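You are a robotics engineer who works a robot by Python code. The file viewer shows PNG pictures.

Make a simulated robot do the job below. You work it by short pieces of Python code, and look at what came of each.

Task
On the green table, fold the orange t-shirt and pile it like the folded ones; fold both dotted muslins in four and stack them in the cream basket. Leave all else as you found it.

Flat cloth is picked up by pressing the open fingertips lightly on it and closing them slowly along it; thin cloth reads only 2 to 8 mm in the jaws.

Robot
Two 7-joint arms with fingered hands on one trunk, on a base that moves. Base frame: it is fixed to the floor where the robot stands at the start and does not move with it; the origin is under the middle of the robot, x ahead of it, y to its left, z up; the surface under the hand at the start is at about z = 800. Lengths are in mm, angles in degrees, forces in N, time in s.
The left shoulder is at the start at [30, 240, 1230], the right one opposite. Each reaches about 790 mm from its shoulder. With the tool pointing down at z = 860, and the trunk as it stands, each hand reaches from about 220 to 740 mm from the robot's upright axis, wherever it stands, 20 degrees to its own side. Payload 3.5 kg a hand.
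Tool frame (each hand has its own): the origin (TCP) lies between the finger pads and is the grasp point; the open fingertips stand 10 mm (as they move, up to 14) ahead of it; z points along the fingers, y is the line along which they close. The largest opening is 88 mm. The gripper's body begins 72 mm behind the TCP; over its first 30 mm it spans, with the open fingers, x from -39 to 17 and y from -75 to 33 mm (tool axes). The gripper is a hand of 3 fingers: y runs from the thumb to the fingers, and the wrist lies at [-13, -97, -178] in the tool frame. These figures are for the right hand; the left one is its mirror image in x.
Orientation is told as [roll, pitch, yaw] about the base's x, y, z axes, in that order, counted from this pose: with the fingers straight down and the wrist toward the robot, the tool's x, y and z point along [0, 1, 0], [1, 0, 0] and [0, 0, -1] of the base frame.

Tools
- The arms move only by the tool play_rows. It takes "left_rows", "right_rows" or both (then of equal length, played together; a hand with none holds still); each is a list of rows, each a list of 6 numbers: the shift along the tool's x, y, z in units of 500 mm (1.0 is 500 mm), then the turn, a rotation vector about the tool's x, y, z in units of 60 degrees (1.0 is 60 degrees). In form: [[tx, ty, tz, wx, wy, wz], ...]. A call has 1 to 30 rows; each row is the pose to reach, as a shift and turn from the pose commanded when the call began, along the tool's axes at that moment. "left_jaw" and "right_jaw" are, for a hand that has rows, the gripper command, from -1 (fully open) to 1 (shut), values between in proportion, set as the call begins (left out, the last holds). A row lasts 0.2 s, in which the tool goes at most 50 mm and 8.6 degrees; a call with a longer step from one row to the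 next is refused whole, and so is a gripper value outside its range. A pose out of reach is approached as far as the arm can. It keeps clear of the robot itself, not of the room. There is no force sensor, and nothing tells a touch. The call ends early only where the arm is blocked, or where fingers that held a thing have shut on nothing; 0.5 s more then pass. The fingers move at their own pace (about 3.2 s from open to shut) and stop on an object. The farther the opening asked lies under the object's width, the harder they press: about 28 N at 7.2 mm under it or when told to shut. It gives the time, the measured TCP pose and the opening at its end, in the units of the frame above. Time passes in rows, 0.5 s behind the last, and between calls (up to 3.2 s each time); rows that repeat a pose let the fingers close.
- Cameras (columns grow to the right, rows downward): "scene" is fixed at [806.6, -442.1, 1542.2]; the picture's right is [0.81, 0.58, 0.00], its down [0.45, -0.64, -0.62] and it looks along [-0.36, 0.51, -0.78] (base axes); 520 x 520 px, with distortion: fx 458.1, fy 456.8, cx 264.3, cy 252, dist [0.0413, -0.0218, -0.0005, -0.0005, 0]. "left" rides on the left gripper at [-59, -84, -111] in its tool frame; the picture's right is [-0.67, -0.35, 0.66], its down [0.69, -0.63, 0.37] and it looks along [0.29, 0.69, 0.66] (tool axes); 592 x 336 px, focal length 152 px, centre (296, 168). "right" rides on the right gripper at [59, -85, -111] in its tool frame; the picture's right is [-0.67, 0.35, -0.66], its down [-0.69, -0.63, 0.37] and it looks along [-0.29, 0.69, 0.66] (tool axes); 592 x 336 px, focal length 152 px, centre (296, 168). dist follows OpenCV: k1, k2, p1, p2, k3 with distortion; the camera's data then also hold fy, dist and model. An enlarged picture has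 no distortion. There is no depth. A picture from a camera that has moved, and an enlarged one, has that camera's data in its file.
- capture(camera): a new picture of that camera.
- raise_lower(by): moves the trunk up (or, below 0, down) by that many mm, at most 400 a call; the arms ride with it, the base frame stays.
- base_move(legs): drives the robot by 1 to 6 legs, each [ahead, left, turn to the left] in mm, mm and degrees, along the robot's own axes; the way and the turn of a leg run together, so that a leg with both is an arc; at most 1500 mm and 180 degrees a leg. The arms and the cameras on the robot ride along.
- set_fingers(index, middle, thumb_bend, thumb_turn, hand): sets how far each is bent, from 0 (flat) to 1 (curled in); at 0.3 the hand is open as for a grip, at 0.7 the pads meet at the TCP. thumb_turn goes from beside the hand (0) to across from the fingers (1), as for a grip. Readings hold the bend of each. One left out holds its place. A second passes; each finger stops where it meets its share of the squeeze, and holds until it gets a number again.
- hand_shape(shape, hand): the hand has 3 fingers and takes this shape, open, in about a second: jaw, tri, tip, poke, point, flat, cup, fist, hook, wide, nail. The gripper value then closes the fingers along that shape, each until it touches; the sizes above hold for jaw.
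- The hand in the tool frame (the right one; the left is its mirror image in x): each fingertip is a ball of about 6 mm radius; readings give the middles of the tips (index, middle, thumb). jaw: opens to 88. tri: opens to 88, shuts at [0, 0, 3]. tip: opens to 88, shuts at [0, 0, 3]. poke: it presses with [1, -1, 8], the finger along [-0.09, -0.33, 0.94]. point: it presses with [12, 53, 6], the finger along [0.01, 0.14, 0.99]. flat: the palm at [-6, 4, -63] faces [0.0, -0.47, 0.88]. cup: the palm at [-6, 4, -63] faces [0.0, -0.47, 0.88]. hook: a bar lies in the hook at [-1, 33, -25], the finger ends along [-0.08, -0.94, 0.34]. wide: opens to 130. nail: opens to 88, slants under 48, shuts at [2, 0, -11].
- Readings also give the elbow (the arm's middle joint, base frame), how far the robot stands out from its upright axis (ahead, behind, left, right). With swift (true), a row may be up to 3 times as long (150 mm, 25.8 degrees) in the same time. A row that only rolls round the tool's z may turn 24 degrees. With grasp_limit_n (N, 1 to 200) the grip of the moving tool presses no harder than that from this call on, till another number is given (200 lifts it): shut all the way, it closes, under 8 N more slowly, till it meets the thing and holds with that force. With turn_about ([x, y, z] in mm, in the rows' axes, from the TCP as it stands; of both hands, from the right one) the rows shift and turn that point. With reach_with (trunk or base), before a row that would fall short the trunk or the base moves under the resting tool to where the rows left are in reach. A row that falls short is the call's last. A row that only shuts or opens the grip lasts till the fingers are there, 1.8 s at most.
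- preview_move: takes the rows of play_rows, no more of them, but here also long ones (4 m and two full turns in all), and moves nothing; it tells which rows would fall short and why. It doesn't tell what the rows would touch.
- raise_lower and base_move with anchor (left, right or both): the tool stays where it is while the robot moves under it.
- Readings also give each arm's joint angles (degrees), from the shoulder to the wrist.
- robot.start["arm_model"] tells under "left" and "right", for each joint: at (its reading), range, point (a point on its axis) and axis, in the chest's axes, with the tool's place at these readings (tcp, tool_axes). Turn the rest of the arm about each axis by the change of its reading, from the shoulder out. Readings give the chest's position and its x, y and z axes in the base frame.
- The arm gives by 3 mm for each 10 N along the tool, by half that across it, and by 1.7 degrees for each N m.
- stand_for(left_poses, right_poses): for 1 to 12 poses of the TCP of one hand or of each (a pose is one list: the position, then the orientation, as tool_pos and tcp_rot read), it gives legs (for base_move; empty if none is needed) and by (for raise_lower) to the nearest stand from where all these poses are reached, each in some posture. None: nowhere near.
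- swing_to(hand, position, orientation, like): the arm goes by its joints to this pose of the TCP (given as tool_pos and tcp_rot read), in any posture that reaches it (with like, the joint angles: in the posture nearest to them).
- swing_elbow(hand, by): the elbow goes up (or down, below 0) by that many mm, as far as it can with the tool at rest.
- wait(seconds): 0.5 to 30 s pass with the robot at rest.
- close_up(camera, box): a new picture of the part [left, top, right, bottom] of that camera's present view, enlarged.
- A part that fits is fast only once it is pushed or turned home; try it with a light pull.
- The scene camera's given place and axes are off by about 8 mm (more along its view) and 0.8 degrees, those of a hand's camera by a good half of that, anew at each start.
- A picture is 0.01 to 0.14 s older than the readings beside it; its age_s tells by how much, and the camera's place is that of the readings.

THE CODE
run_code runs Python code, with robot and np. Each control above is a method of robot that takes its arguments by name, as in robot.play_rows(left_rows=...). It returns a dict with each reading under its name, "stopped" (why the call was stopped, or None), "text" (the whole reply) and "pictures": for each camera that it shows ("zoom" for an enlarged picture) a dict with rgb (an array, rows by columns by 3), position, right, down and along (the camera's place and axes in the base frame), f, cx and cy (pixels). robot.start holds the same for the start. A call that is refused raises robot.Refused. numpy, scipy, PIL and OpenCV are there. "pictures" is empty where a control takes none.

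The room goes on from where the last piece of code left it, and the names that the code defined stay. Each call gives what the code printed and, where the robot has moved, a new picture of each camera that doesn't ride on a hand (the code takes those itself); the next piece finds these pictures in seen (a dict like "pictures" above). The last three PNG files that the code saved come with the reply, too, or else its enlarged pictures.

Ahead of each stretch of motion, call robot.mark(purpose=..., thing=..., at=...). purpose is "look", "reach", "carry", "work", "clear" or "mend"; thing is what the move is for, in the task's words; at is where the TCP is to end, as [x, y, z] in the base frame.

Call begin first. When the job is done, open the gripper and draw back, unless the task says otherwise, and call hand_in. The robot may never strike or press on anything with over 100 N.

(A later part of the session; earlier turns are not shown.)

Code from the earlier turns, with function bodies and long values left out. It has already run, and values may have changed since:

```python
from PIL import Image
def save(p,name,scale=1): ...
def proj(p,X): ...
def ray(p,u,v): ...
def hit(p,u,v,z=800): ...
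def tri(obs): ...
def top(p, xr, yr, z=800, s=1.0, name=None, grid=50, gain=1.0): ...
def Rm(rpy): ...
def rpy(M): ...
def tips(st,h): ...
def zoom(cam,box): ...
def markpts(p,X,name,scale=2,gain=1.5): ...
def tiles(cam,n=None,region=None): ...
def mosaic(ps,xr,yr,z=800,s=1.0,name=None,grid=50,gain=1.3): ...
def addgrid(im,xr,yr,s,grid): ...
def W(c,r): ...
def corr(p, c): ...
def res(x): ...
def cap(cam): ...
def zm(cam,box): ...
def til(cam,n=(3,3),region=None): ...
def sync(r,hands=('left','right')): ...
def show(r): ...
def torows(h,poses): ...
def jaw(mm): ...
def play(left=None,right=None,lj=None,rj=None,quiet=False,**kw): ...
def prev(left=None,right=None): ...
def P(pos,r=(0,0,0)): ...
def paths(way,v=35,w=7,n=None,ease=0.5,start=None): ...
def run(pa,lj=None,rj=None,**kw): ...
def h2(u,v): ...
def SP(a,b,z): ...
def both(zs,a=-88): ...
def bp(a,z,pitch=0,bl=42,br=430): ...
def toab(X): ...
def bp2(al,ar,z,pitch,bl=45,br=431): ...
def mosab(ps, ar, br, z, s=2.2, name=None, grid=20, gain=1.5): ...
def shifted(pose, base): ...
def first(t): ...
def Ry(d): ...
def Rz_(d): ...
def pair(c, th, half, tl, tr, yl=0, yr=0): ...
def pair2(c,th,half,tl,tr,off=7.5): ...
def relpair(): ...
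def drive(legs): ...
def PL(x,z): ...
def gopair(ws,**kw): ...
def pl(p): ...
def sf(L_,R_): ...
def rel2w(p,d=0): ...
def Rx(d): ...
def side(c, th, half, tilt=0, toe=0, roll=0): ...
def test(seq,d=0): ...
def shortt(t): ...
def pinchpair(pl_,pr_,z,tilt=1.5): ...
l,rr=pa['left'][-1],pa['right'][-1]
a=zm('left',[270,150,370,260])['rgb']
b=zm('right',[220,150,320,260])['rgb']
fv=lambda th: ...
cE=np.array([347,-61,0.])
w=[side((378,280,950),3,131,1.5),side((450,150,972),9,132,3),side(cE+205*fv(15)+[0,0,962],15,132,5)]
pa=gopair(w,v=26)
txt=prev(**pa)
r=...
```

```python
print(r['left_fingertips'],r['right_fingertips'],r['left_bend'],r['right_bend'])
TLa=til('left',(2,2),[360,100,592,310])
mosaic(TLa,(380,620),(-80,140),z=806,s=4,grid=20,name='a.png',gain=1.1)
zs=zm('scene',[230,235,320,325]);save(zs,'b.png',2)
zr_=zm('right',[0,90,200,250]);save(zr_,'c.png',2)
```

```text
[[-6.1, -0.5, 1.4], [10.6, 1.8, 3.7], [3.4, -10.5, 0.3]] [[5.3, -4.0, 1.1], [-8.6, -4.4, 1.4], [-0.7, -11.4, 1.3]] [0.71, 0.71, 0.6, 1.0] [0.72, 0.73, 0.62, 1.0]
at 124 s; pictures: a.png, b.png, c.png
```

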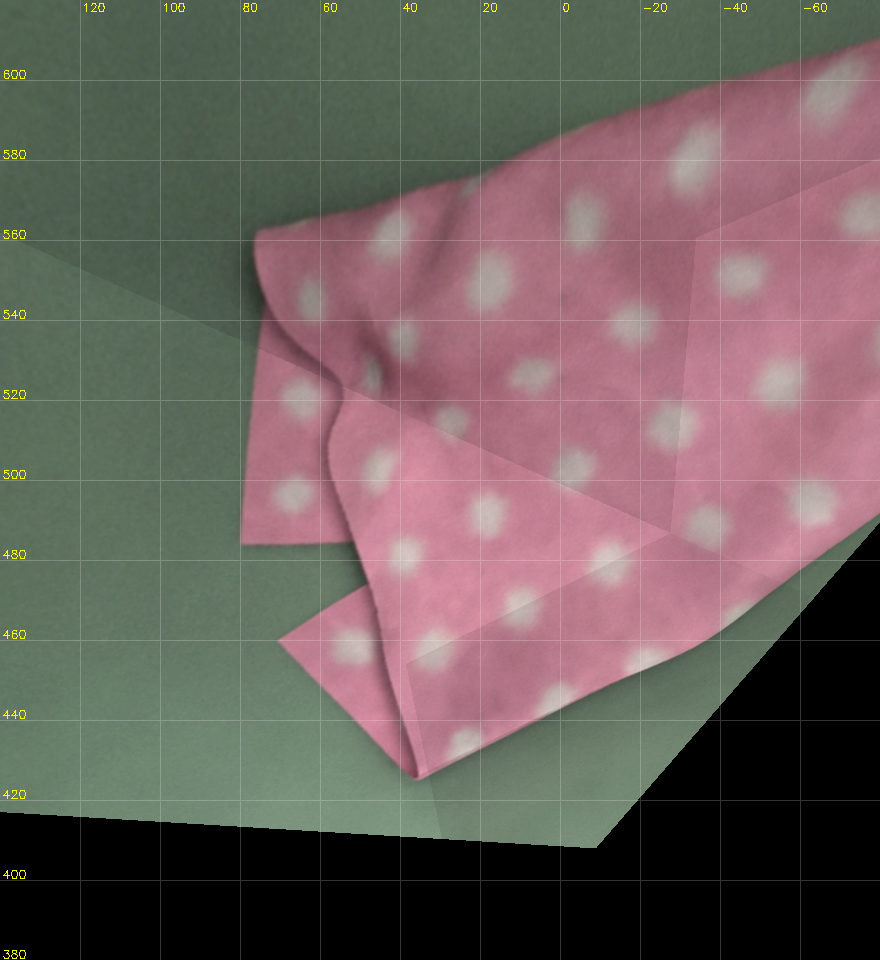

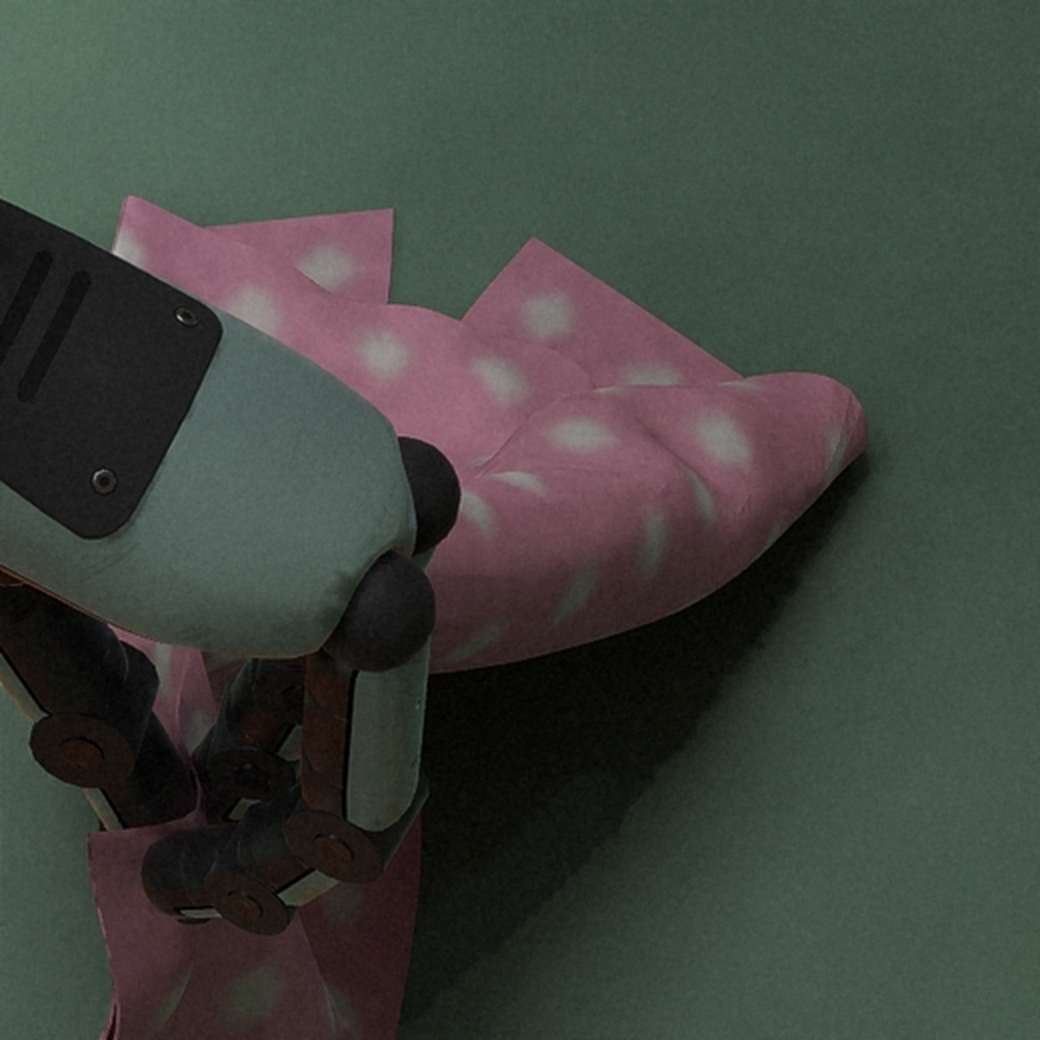

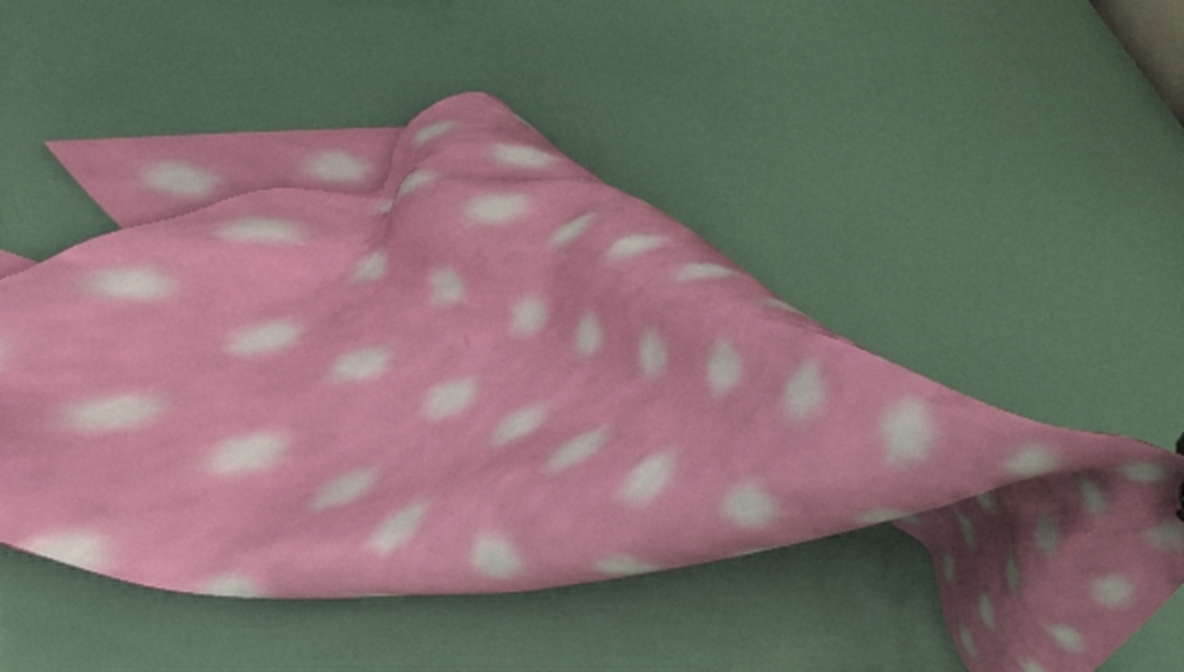

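```python
robot.mark(purpose='mend',thing='pink dotted muslin',at=[503,68,808])
wl=[P((508,100,915),(0,-3,8)),P((503,72,850),(0,-1.5,0))]
wr=[P((565,-160,905),(0,-8,12)),P((505,-190,822),(0,-12,8))]
pa=paths({'left':wl,'right':wr},v=20)
r=run(pa,lj=jaw(24))
w=[P((505,-190,822),(0,-12,8))]*3+[P((504,-190,826),(0,-12,8)),P((502,-188,840),(0,-10,7)),P((497,-180,865),(0,-7,5)),P((488,-160,885),(0,-4,3))]
r=play(right=w,rj=jaw(26))
Lb=til('left',(2,2),[270,90,592,336])
mosaic(Lb,(380,640),(-100,140),z=803,s=3.6,grid=20,name='a.png',gain=1.1)
save(zm('scene',[170,200,350,380]),'b.png',2)
```

```text
t 126.5 stopped: None base [-18.3, 29.8, 0.6]
  left [503.0, 73.6, 850.1] [0.2, -1.6, 0.2] open 22.5 err [0.  1.6 0.1]
  right [505.2, -188.8, 822.1] [-0.2, -11.9, 8.2] open 0.0 err [0.2 1.2 0.1]
t 129.3 stopped: None base [-18.3, 29.8, 0.6]
  left [503.2, 73.7, 850.1] [0.1, -1.6, 0.2] open 22.5 err [0.2 1.7 0.1]
  right [488.0, -158.2, 885.3] [0.1, -3.9, 3.0] open 27.7 err [0.  1.8 0.3]
at 129 s; pictures: scene, a.png, b.png
```

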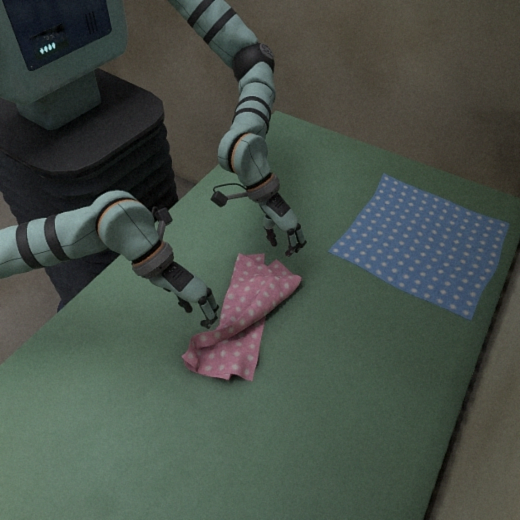

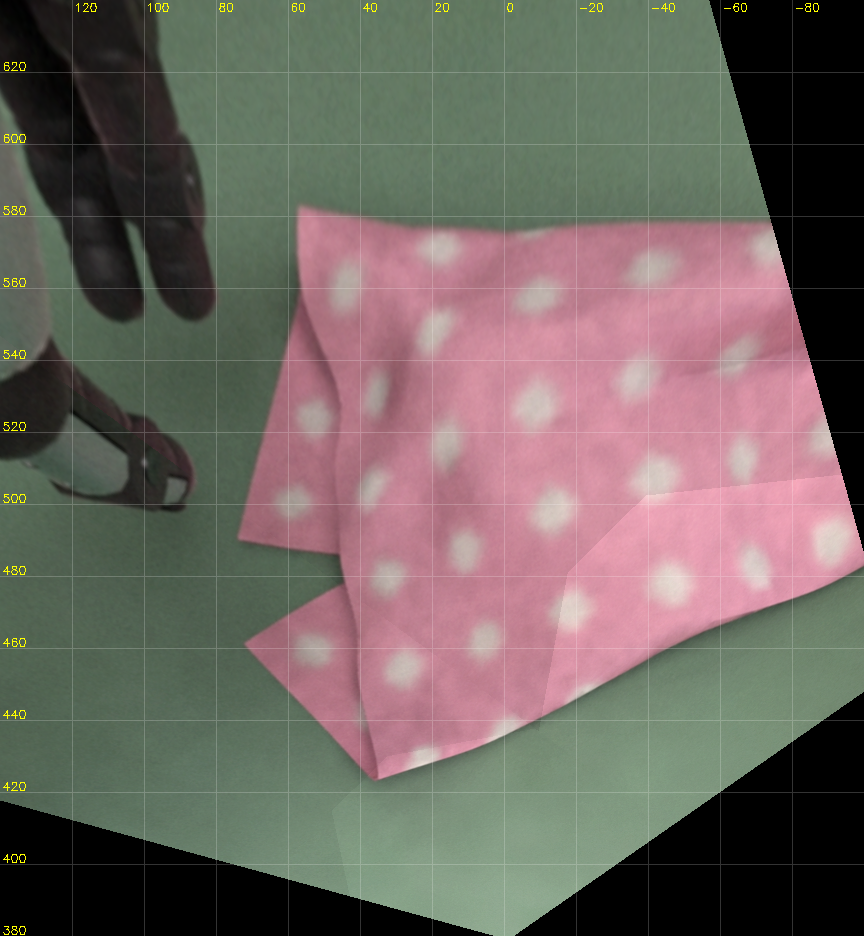

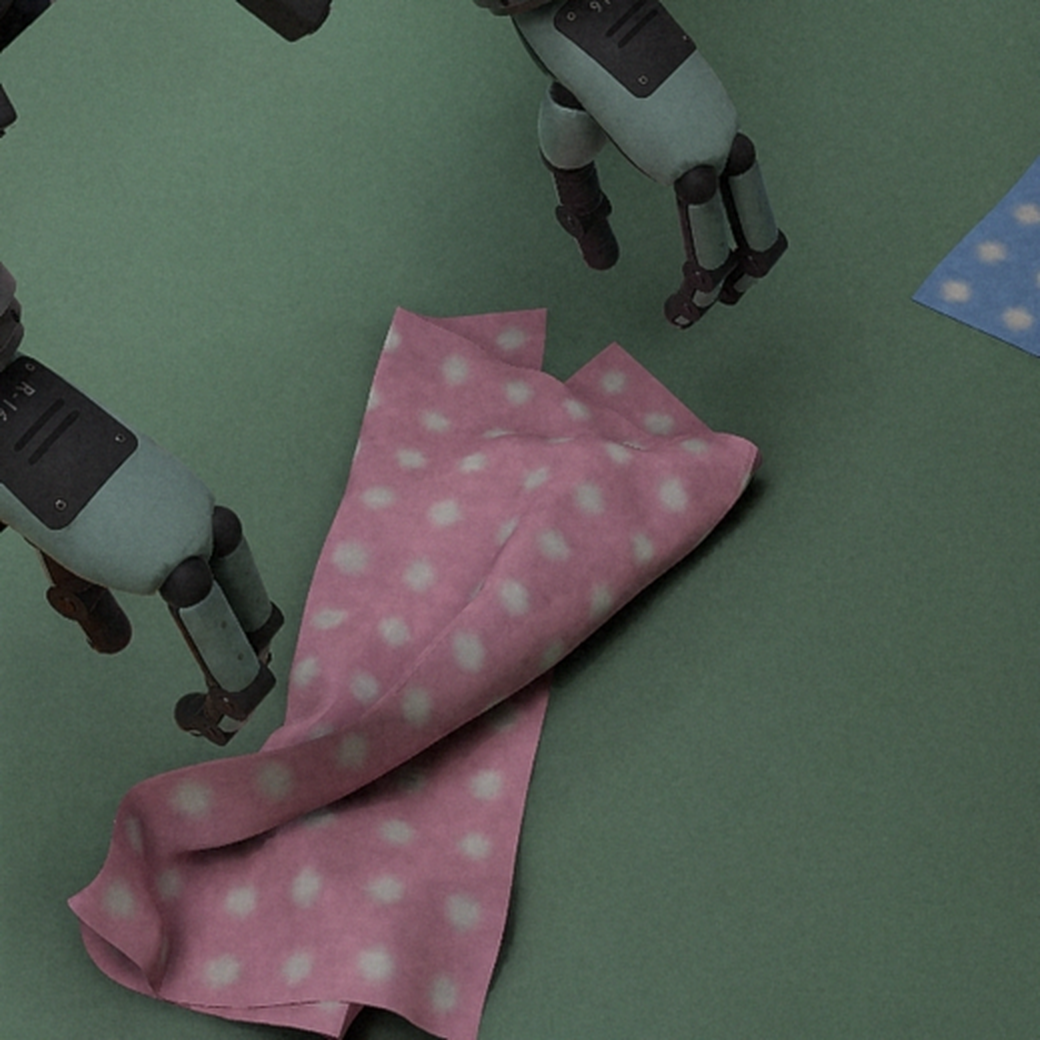

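```python
T=til('scene',(2,2),[165,235,325,400])
mosaic(T,(400,660),(-250,110),z=803,s=3.4,grid=20,name='a.png',gain=1.5)
Rb=til('right',(2,2),[40,0,400,300])
mosaic(Rb,(400,660),(-250,110),z=803,s=3.4,grid=20,name='b.png',gain=1.2);
```

```text
at 129 s; pictures: a.png, b.png
```

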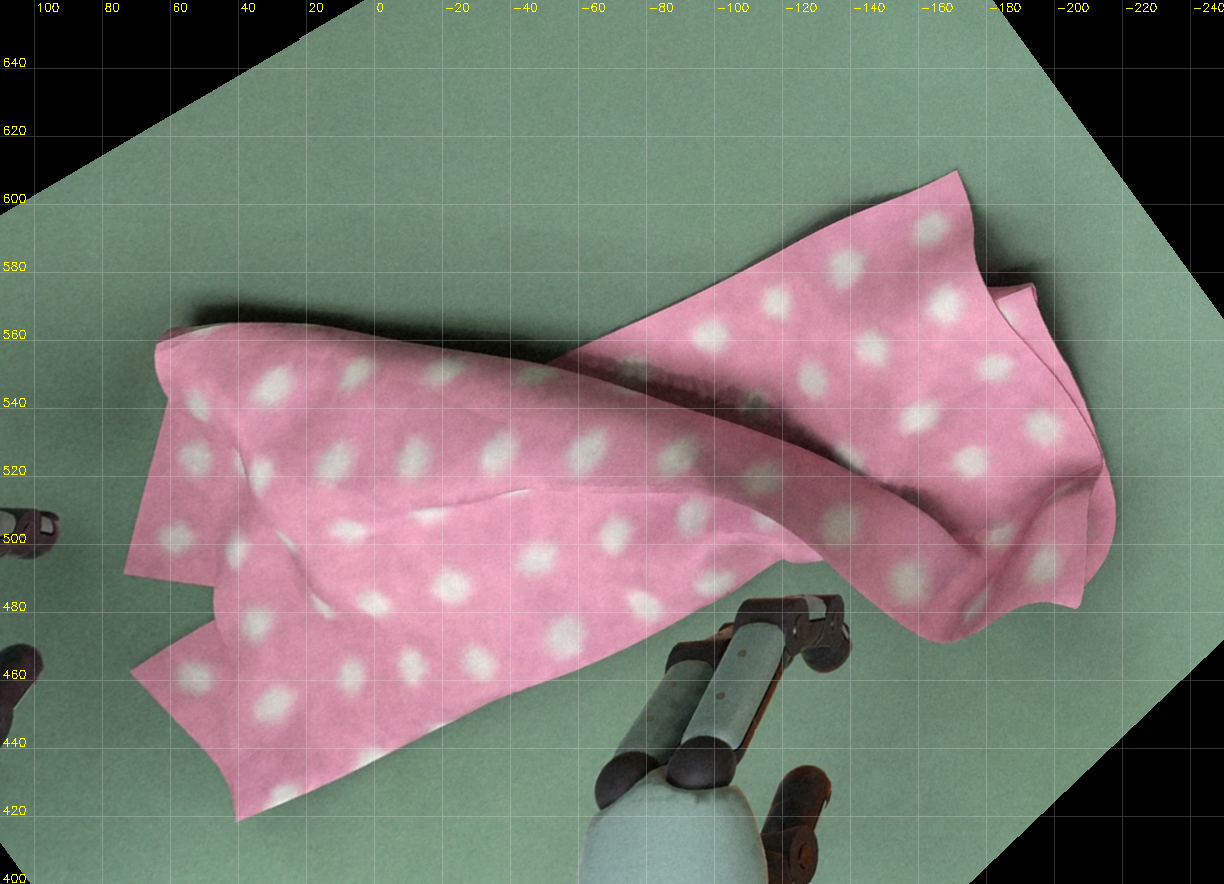

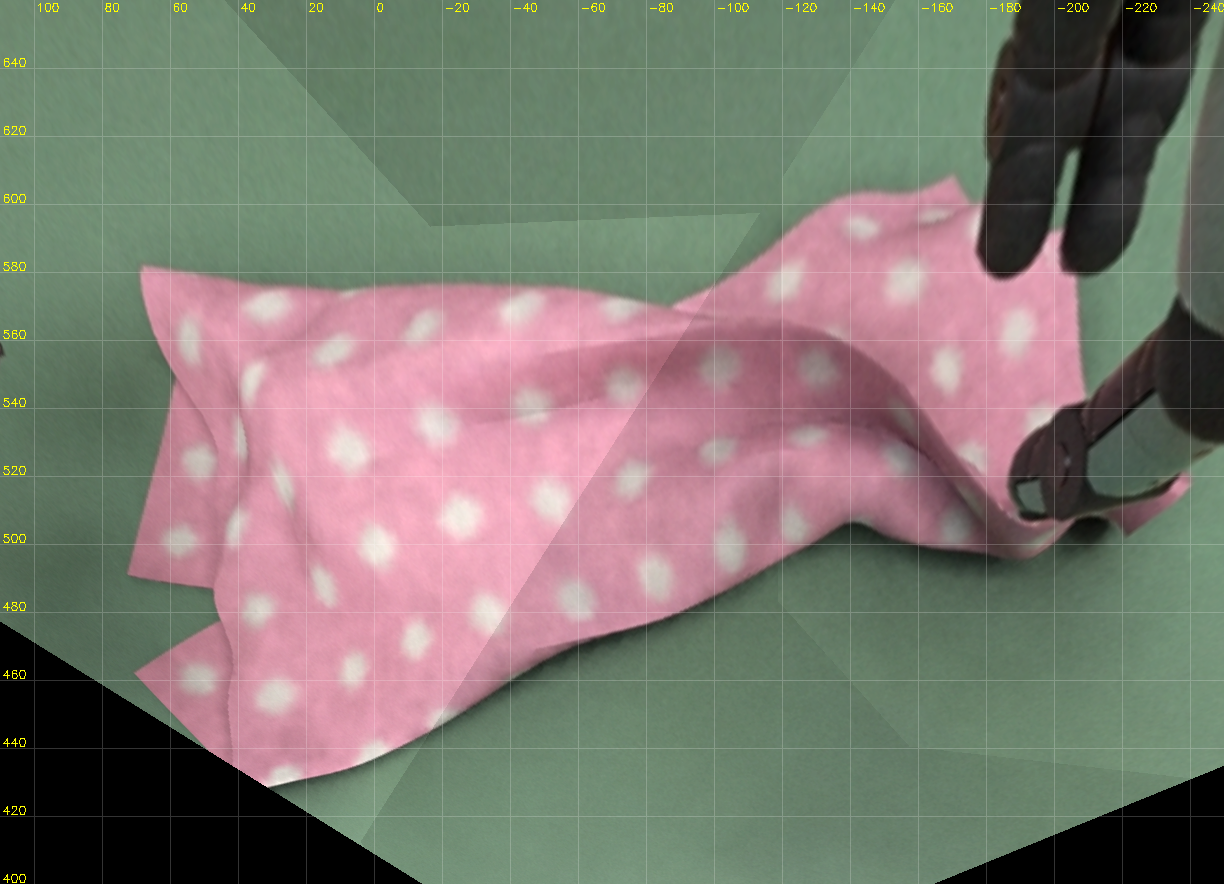

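```python
robot.mark(purpose='mend',thing='pink dotted muslin',at=[512,61,808])
LA=lambda z:P((512,60.5,z),(0,-1.5,-11)); RA=lambda z:P((583,-158,z),(0,-1.5,15))
pa=paths({'left':[LA(838),LA(822)],'right':[P((560,-158,872),(0,-2,12)),RA(825)]},v=24,ease=0.3)
for z in(814,809.5,807.5): pa['left'].append(LA(z));pa['right'].append(RA(z))
r=run(pa,rj=jaw(23))
a=zm('left',[250,140,400,270])['rgb'];b=zm('right',[200,140,350,270])['rgb']
Image.fromarray(np.vstack([a,b])).resize((1036,1176),Image.LANCZOS).save('a.png')
print(tips(r,'left'),tips(r,'right'))
```

```text
t 131.5 stopped: None base [-18.3, 29.8, 0.6]
  left [511.8, 61.4, 810.6] [0.1, -1.7, -10.9] open 23.1 err [-0.2  0.9  3.1]
  right [582.7, -155.9, 811.2] [0.2, -1.4, 15.0] open 24.4 err [-0.3  2.1  3.7]
[[527.85  53.63 806.6 ]
 [531.01  67.69 808.24]
 [494.03  66.05 808.06]] [[ 599.2  -146.5   808.56]
 [ 600.88 -159.71  808.37]
 [ 566.23 -159.89  808.79]]
at 132 s; pictures: scene, a.png
```

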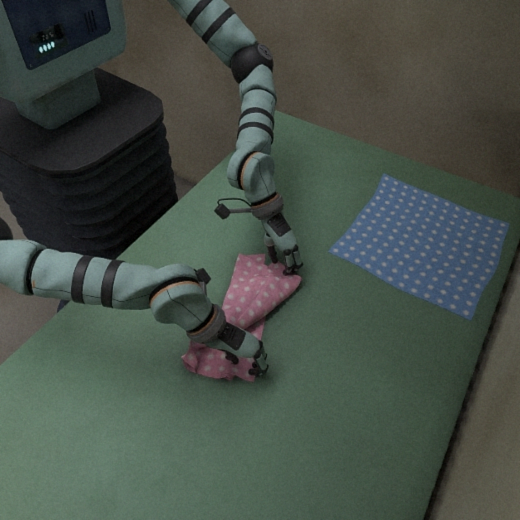

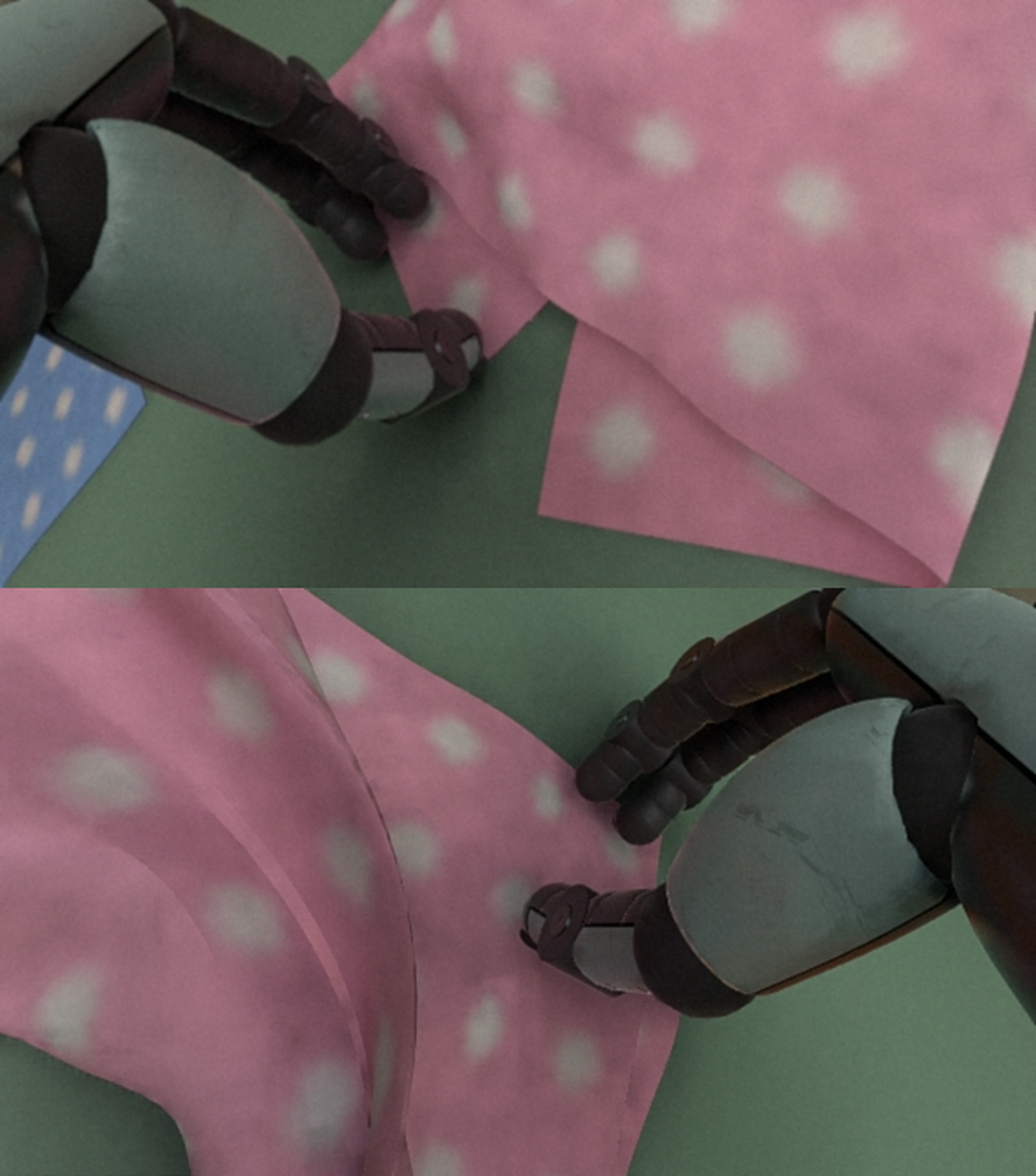

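```python
r=play(left=[LA(807.5)]*6,right=[RA(807.5)]*6,lj=1,rj=1,grasp_limit_n=6)
print(r['left_fingertips'],r['right_fingertips'],r['left_bend'],r['right_bend'])
def pin(name='a.png'):
    a=zm('left',[250,140,400,270])['rgb'];b=zm('right',[200,140,350,270])['rgb']
    Image.fromarray(np.vstack([a,b])).resize((1036,1176),Image.LANCZOS).save(name)
pin()
```

```text
t 134.5 stopped: None base [-18.3, 29.8, 0.6]
  left [511.5, 61.4, 811.0] [-0.1, -1.6, -11.0] open 0.0 err [-0.5  0.9  3.5]
  right [582.6, -156.0, 810.7] [0.2, -1.5, 15.0] open 0.0 err [-0.4  2.   3.2]
[[-6.0, 1.1, 3.8], [8.8, -1.2, 3.1], [1.3, -4.1, 2.9]] [[5.4, -1.4, 1.8], [-9.5, -3.5, 2.2], [-0.8, -8.0, 2.3]] [0.7, 0.72, 0.7, 1.0] [0.71, 0.73, 0.67, 1.0]
at 135 s; pictures: scene, a.png
```

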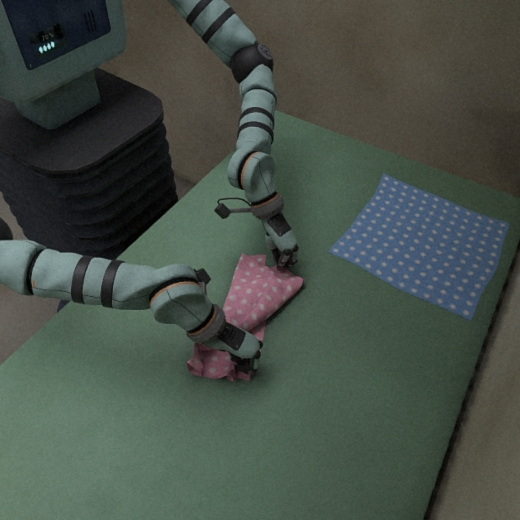

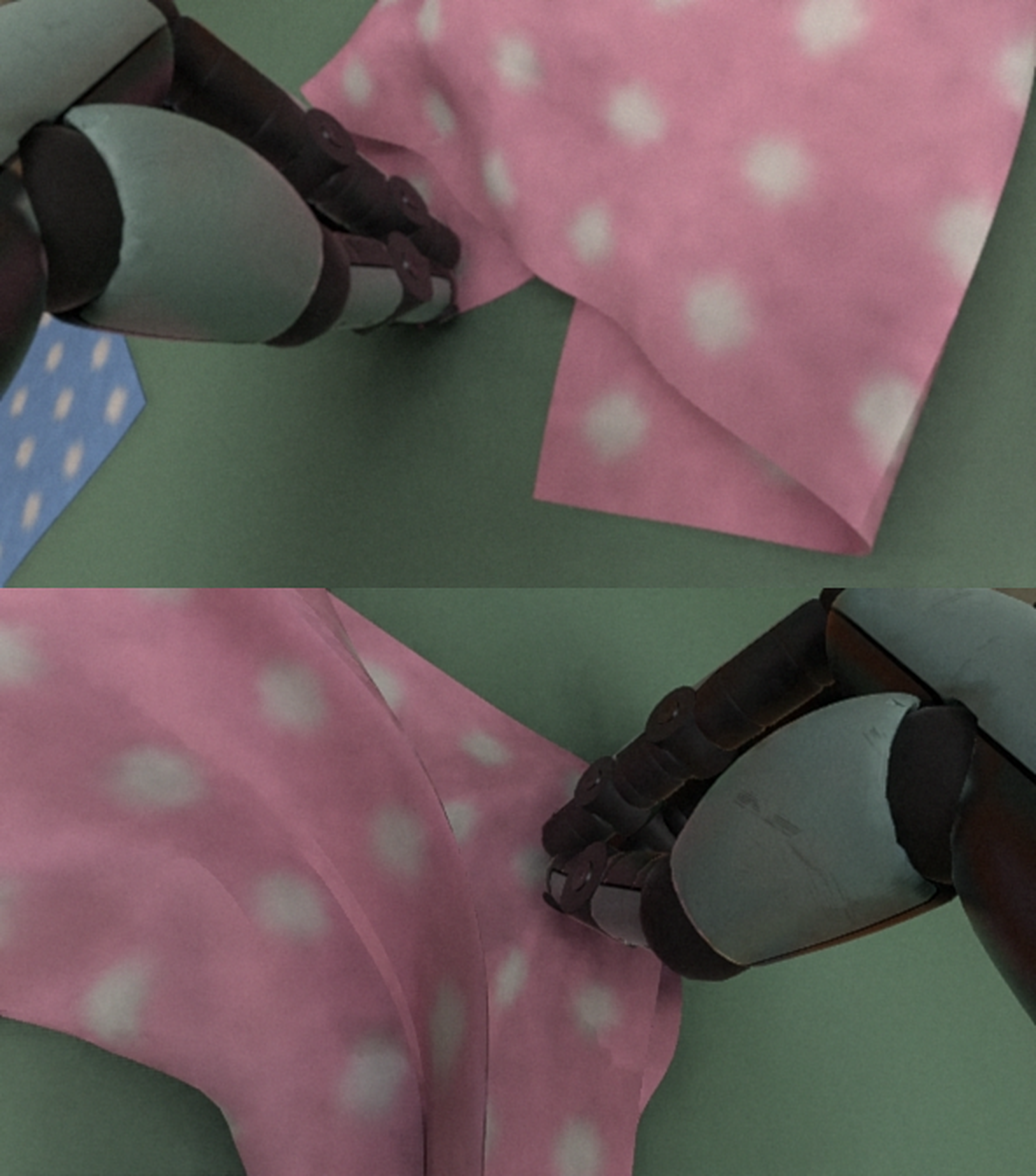

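```python
r=play(left=[LA(z) for z in(813,822,832,838)],right=[RA(z) for z in(813,822,832,838)])
print(r['left_fingertips'],r['right_fingertips'])
pin()
save(zm('scene',[170,230,330,390]),'b.png',2)
```

```text
t 135.8 stopped: None base [-18.3, 29.8, 0.6]
  left [512.2, 62.3, 837.8] [0.0, -1.6, -11.0] open 0.0 err [ 0.2  1.8 -0.2]
  right [583.3, -155.9, 838.1] [0.2, -1.4, 15.0] open 0.0 err [0.3 2.1 0.1]
[[-6.0, 1.1, 3.8], [8.6, 2.3, 4.4], [0.4, -5.9, 3.0]] [[4.3, 1.0, 2.9], [-10.2, 0.5, 2.0], [-0.3, -6.8, 2.7]]
at 138 s; pictures: scene, a.png, b.png
```

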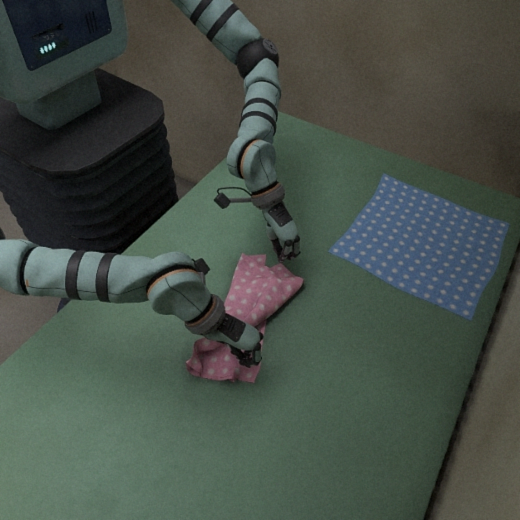

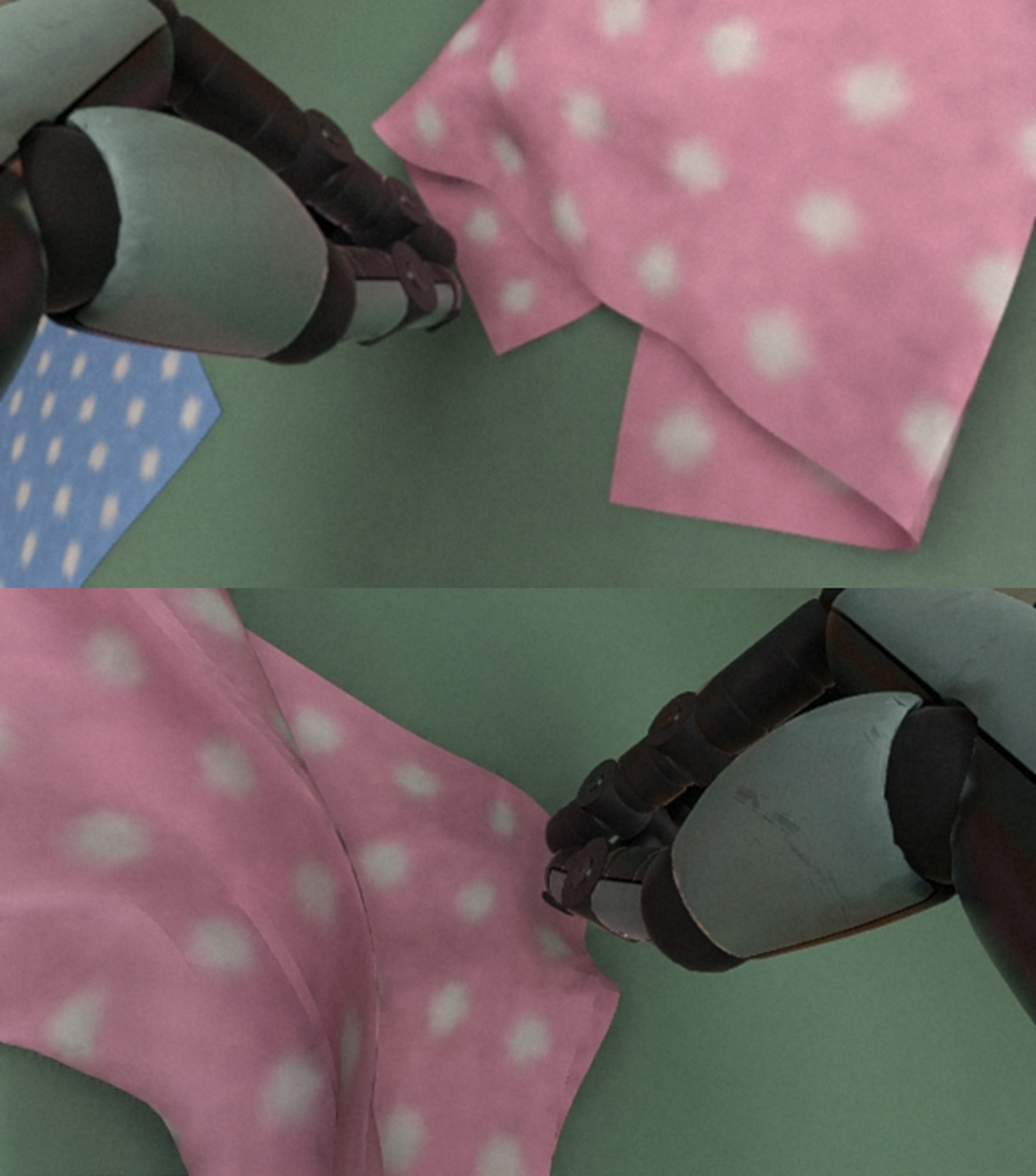

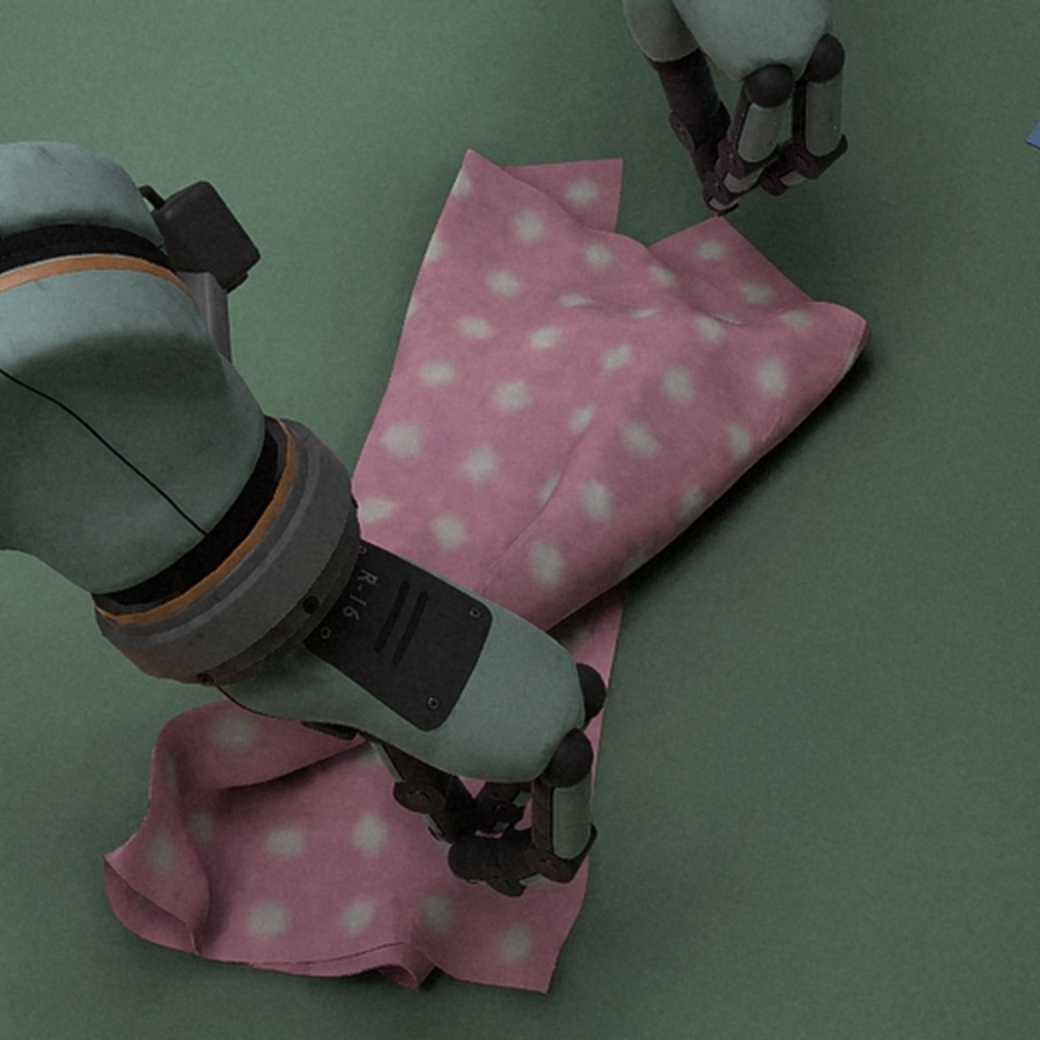

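```python
zsA=zm('scene',[225,240,315,330]);save(zsA,'a.png',2)
zlA=zm('left',[300,130,480,290]);save(zlA,'b.png',2)
zsB=zm('scene',[175,310,265,400]);save(zsB,'c.png',2)
zrA=zm('right',[0,0,330,300])
```

```text
at 138 s; pictures: a.png, b.png, c.png
```

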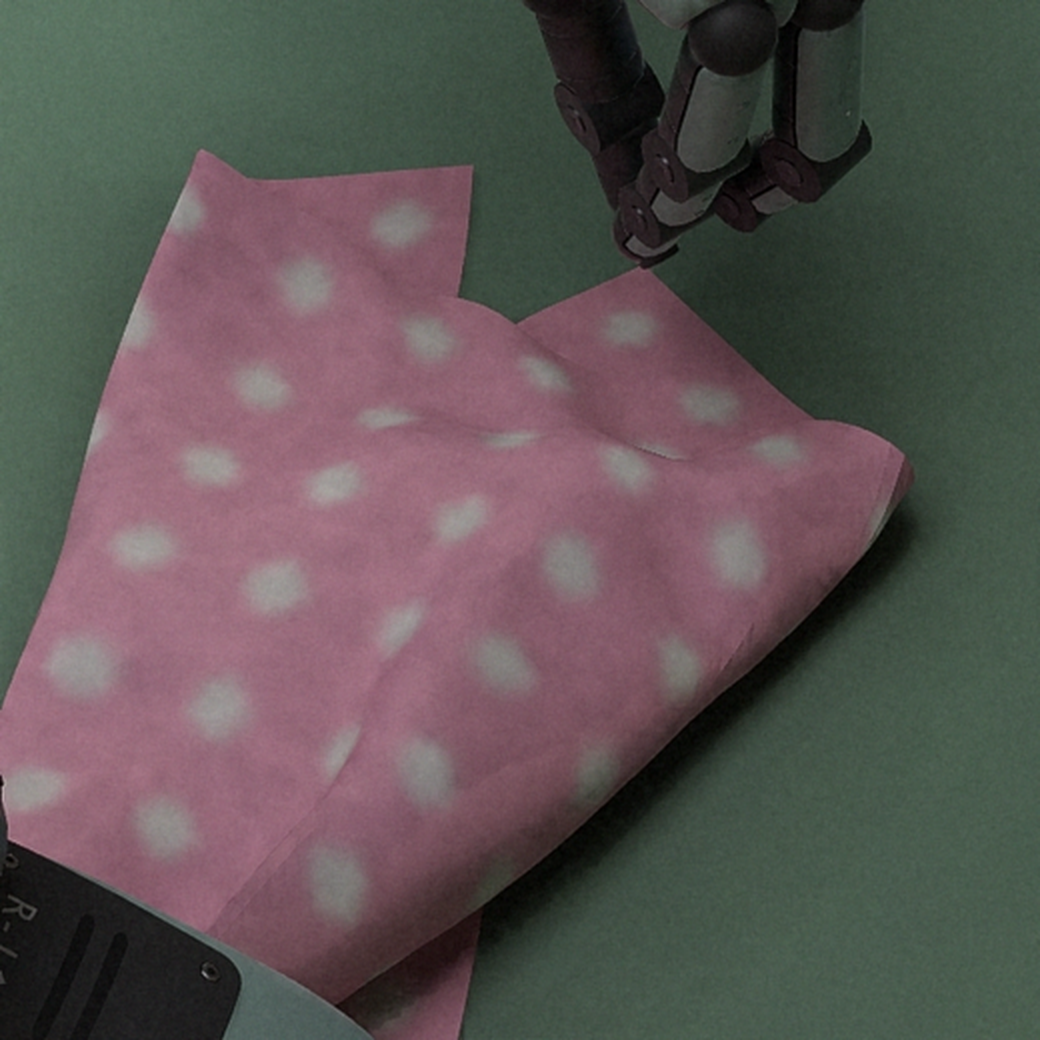

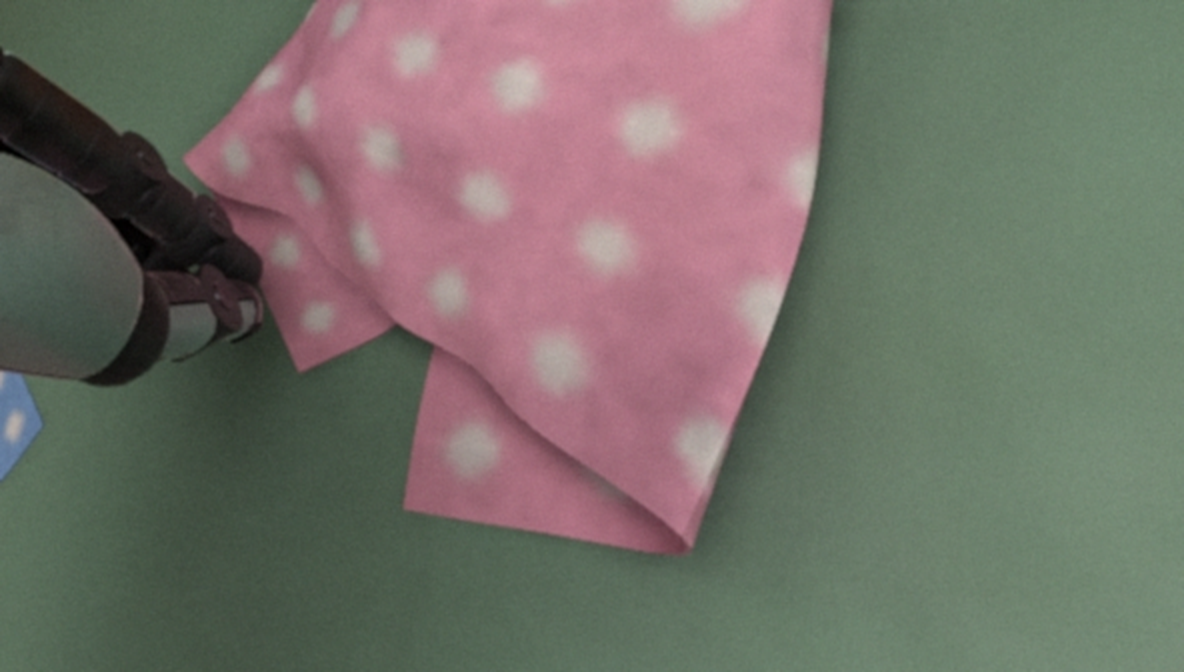

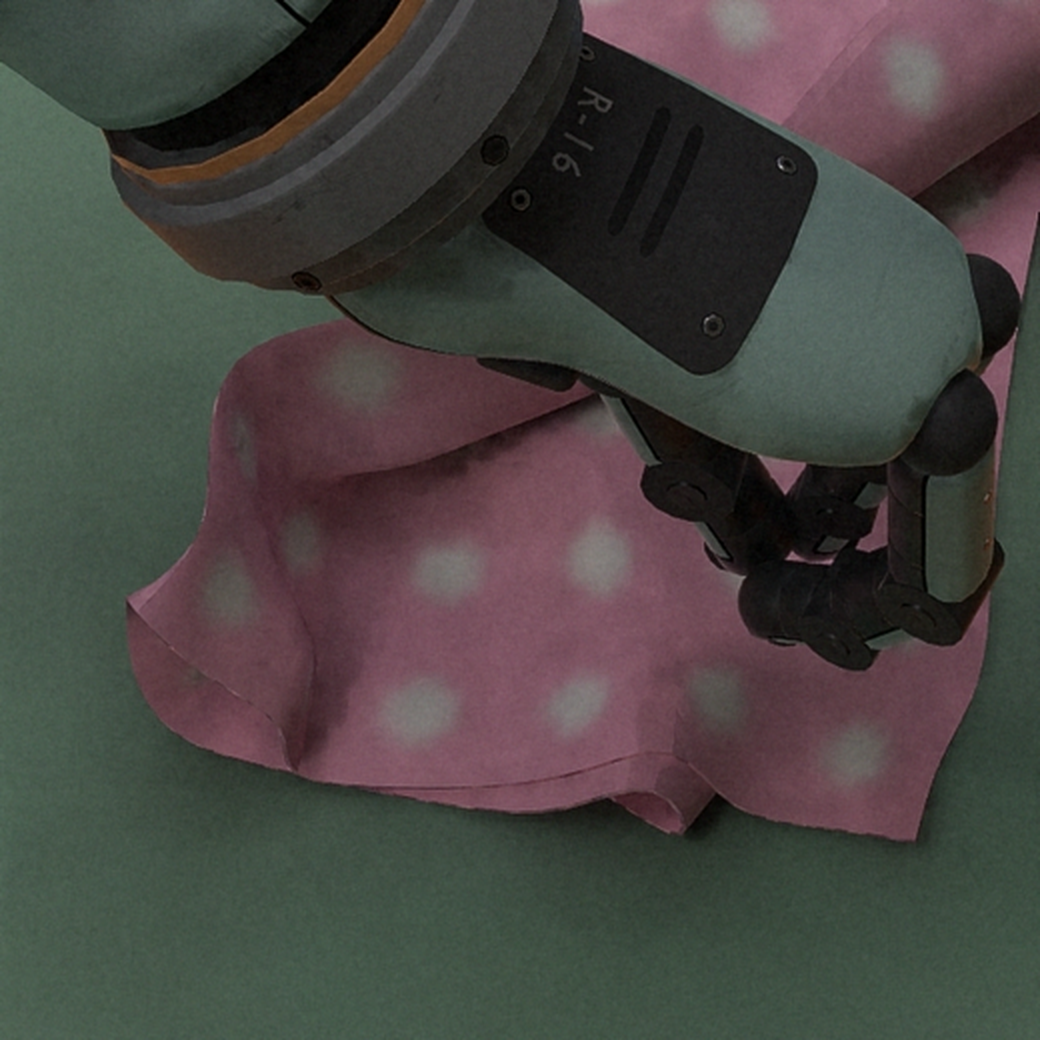

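```python
D=[('r1',(402,222),(471,450)),('r4',(305,285),(558,362)),('r5',(427,340),(449,292)),('r6',(546,372),(365,243)),('r7',(655,452),(309,184)),('r8',(778,450),(236,155)),('r11',(708,403),(286,248)),('r12',(630,328),(317,317)),
('c2r4',(260,386),(606,246)),('c2r5',(385,417),(484,194)),('c2r6',(512,439),(381,147)),('c2r7',(628,467),(305,105)),('c2r8',(737,555),(268,76)),('c3r5',(333,484),(517,85)),('c3r6',(460,518),(415,55)),('c3r7',(570,567),(345,18)),
('A',(645,268),(301,372)),('B',(473,165),(404,510)),('foldB',(203,150),(692,550)),('foldA',(900,452),(184,159))]
for n,a,b in D:
    X,e=tri([(zsA,*h2(*a)),(zlA,*h2(*b))]);print(n,X,np.round(e,1))
save(zrA,'a.png',2)
```

```text
r1 [463.16  53.8  801.62] [0. 0.]
r4 [460.29  28.6  806.98] [0.2 0.2]
r5 [484.99  31.46 806.98] [0.2 0.2]
r6 [507.25  35.42 810.38] [0.2 0.2]
r7 [532.39  32.88 810.15] [0.2 0.2]
r8 [552.6   39.5  819.48] [0. 0.]
r11 [531.03  51.61 802.72] [0.1 0.1]
r12 [510.06  58.55 801.37] [0.2 0.2]
c2r4 [467.37   5.6  807.21] [0. 0.]
c2r5 [490.95  10.23 811.75] [0. 0.]
c2r6 [514.5   14.7  819.26] [0. 0.]
c2r7 [536.44  17.14 826.09] [0.1 0.1]
c2r8 [559.83  15.89 821.6 ] [0.1 0.1]
c3r5 [496.06 -11.63 820.52] [0.1 0.1]
c3r6 [519.2   -7.06 824.6 ] [0.2 0.2]
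c3r7 [541.35  -6.8  828.7 ] [0.2 0.2]
A [504.16  71.81 800.52] [0. 0.]
B [465.3   73.2  800.56] [0.1 0.1]
foldB [429.52  38.24 812.98] [0.5 0.5]
foldA [569.79  51.28 819.84] [0.1 0.1]
at 138 s; pictures: a.png
```

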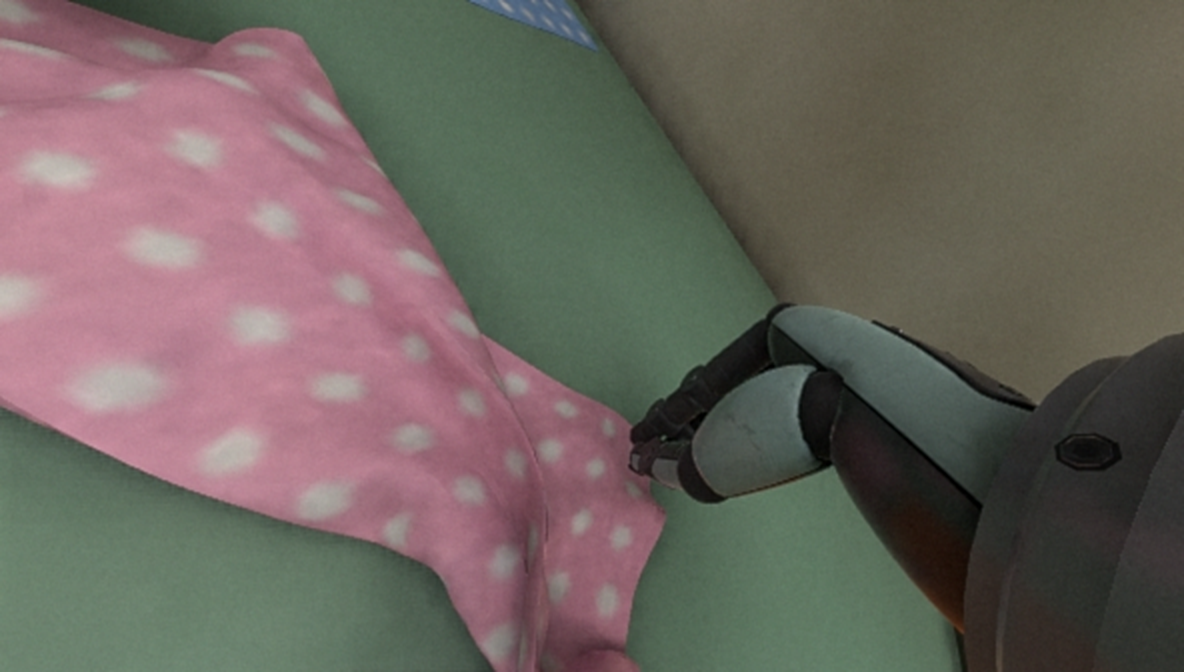

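```python
robot.mark(purpose='mend',thing='pink dotted muslin',at=[523,18,808])
LB=lambda z:P((523.5,17,z),(0,-1.5,8))
pa=paths({'left':[P((517,45,856),(0,-1.5,-3)),LB(856)],'right':[P((555,-168,868),(0,-1.5,12)),P((500,-192,872),(0,-1.5,5))]},v=20)
r=run(pa,lj=jaw(61),rj=jaw(61))
zsB=zm('scene',[170,305,260,395]);save(zsB,'a.png',2)
zrB=zm('right',[130,130,350,290]);save(zrB,'b.png',2)
zlB=zm('left',[300,0,592,200]);save(zlB,'c.png',2)
```

```text
t 139.7 stopped: None base [-18.3, 29.8, 0.6]
  left [523.7, 17.9, 855.7] [0.1, -1.6, 8.1] open 61.7 err [ 0.2  0.9 -0.3]
  right [499.9, -190.7, 872.0] [0.0, -1.6, 5.1] open 60.9 err [-0.1  1.3 -0. ]
at 140 s; pictures: scene, a.png, b.png, c.png
```

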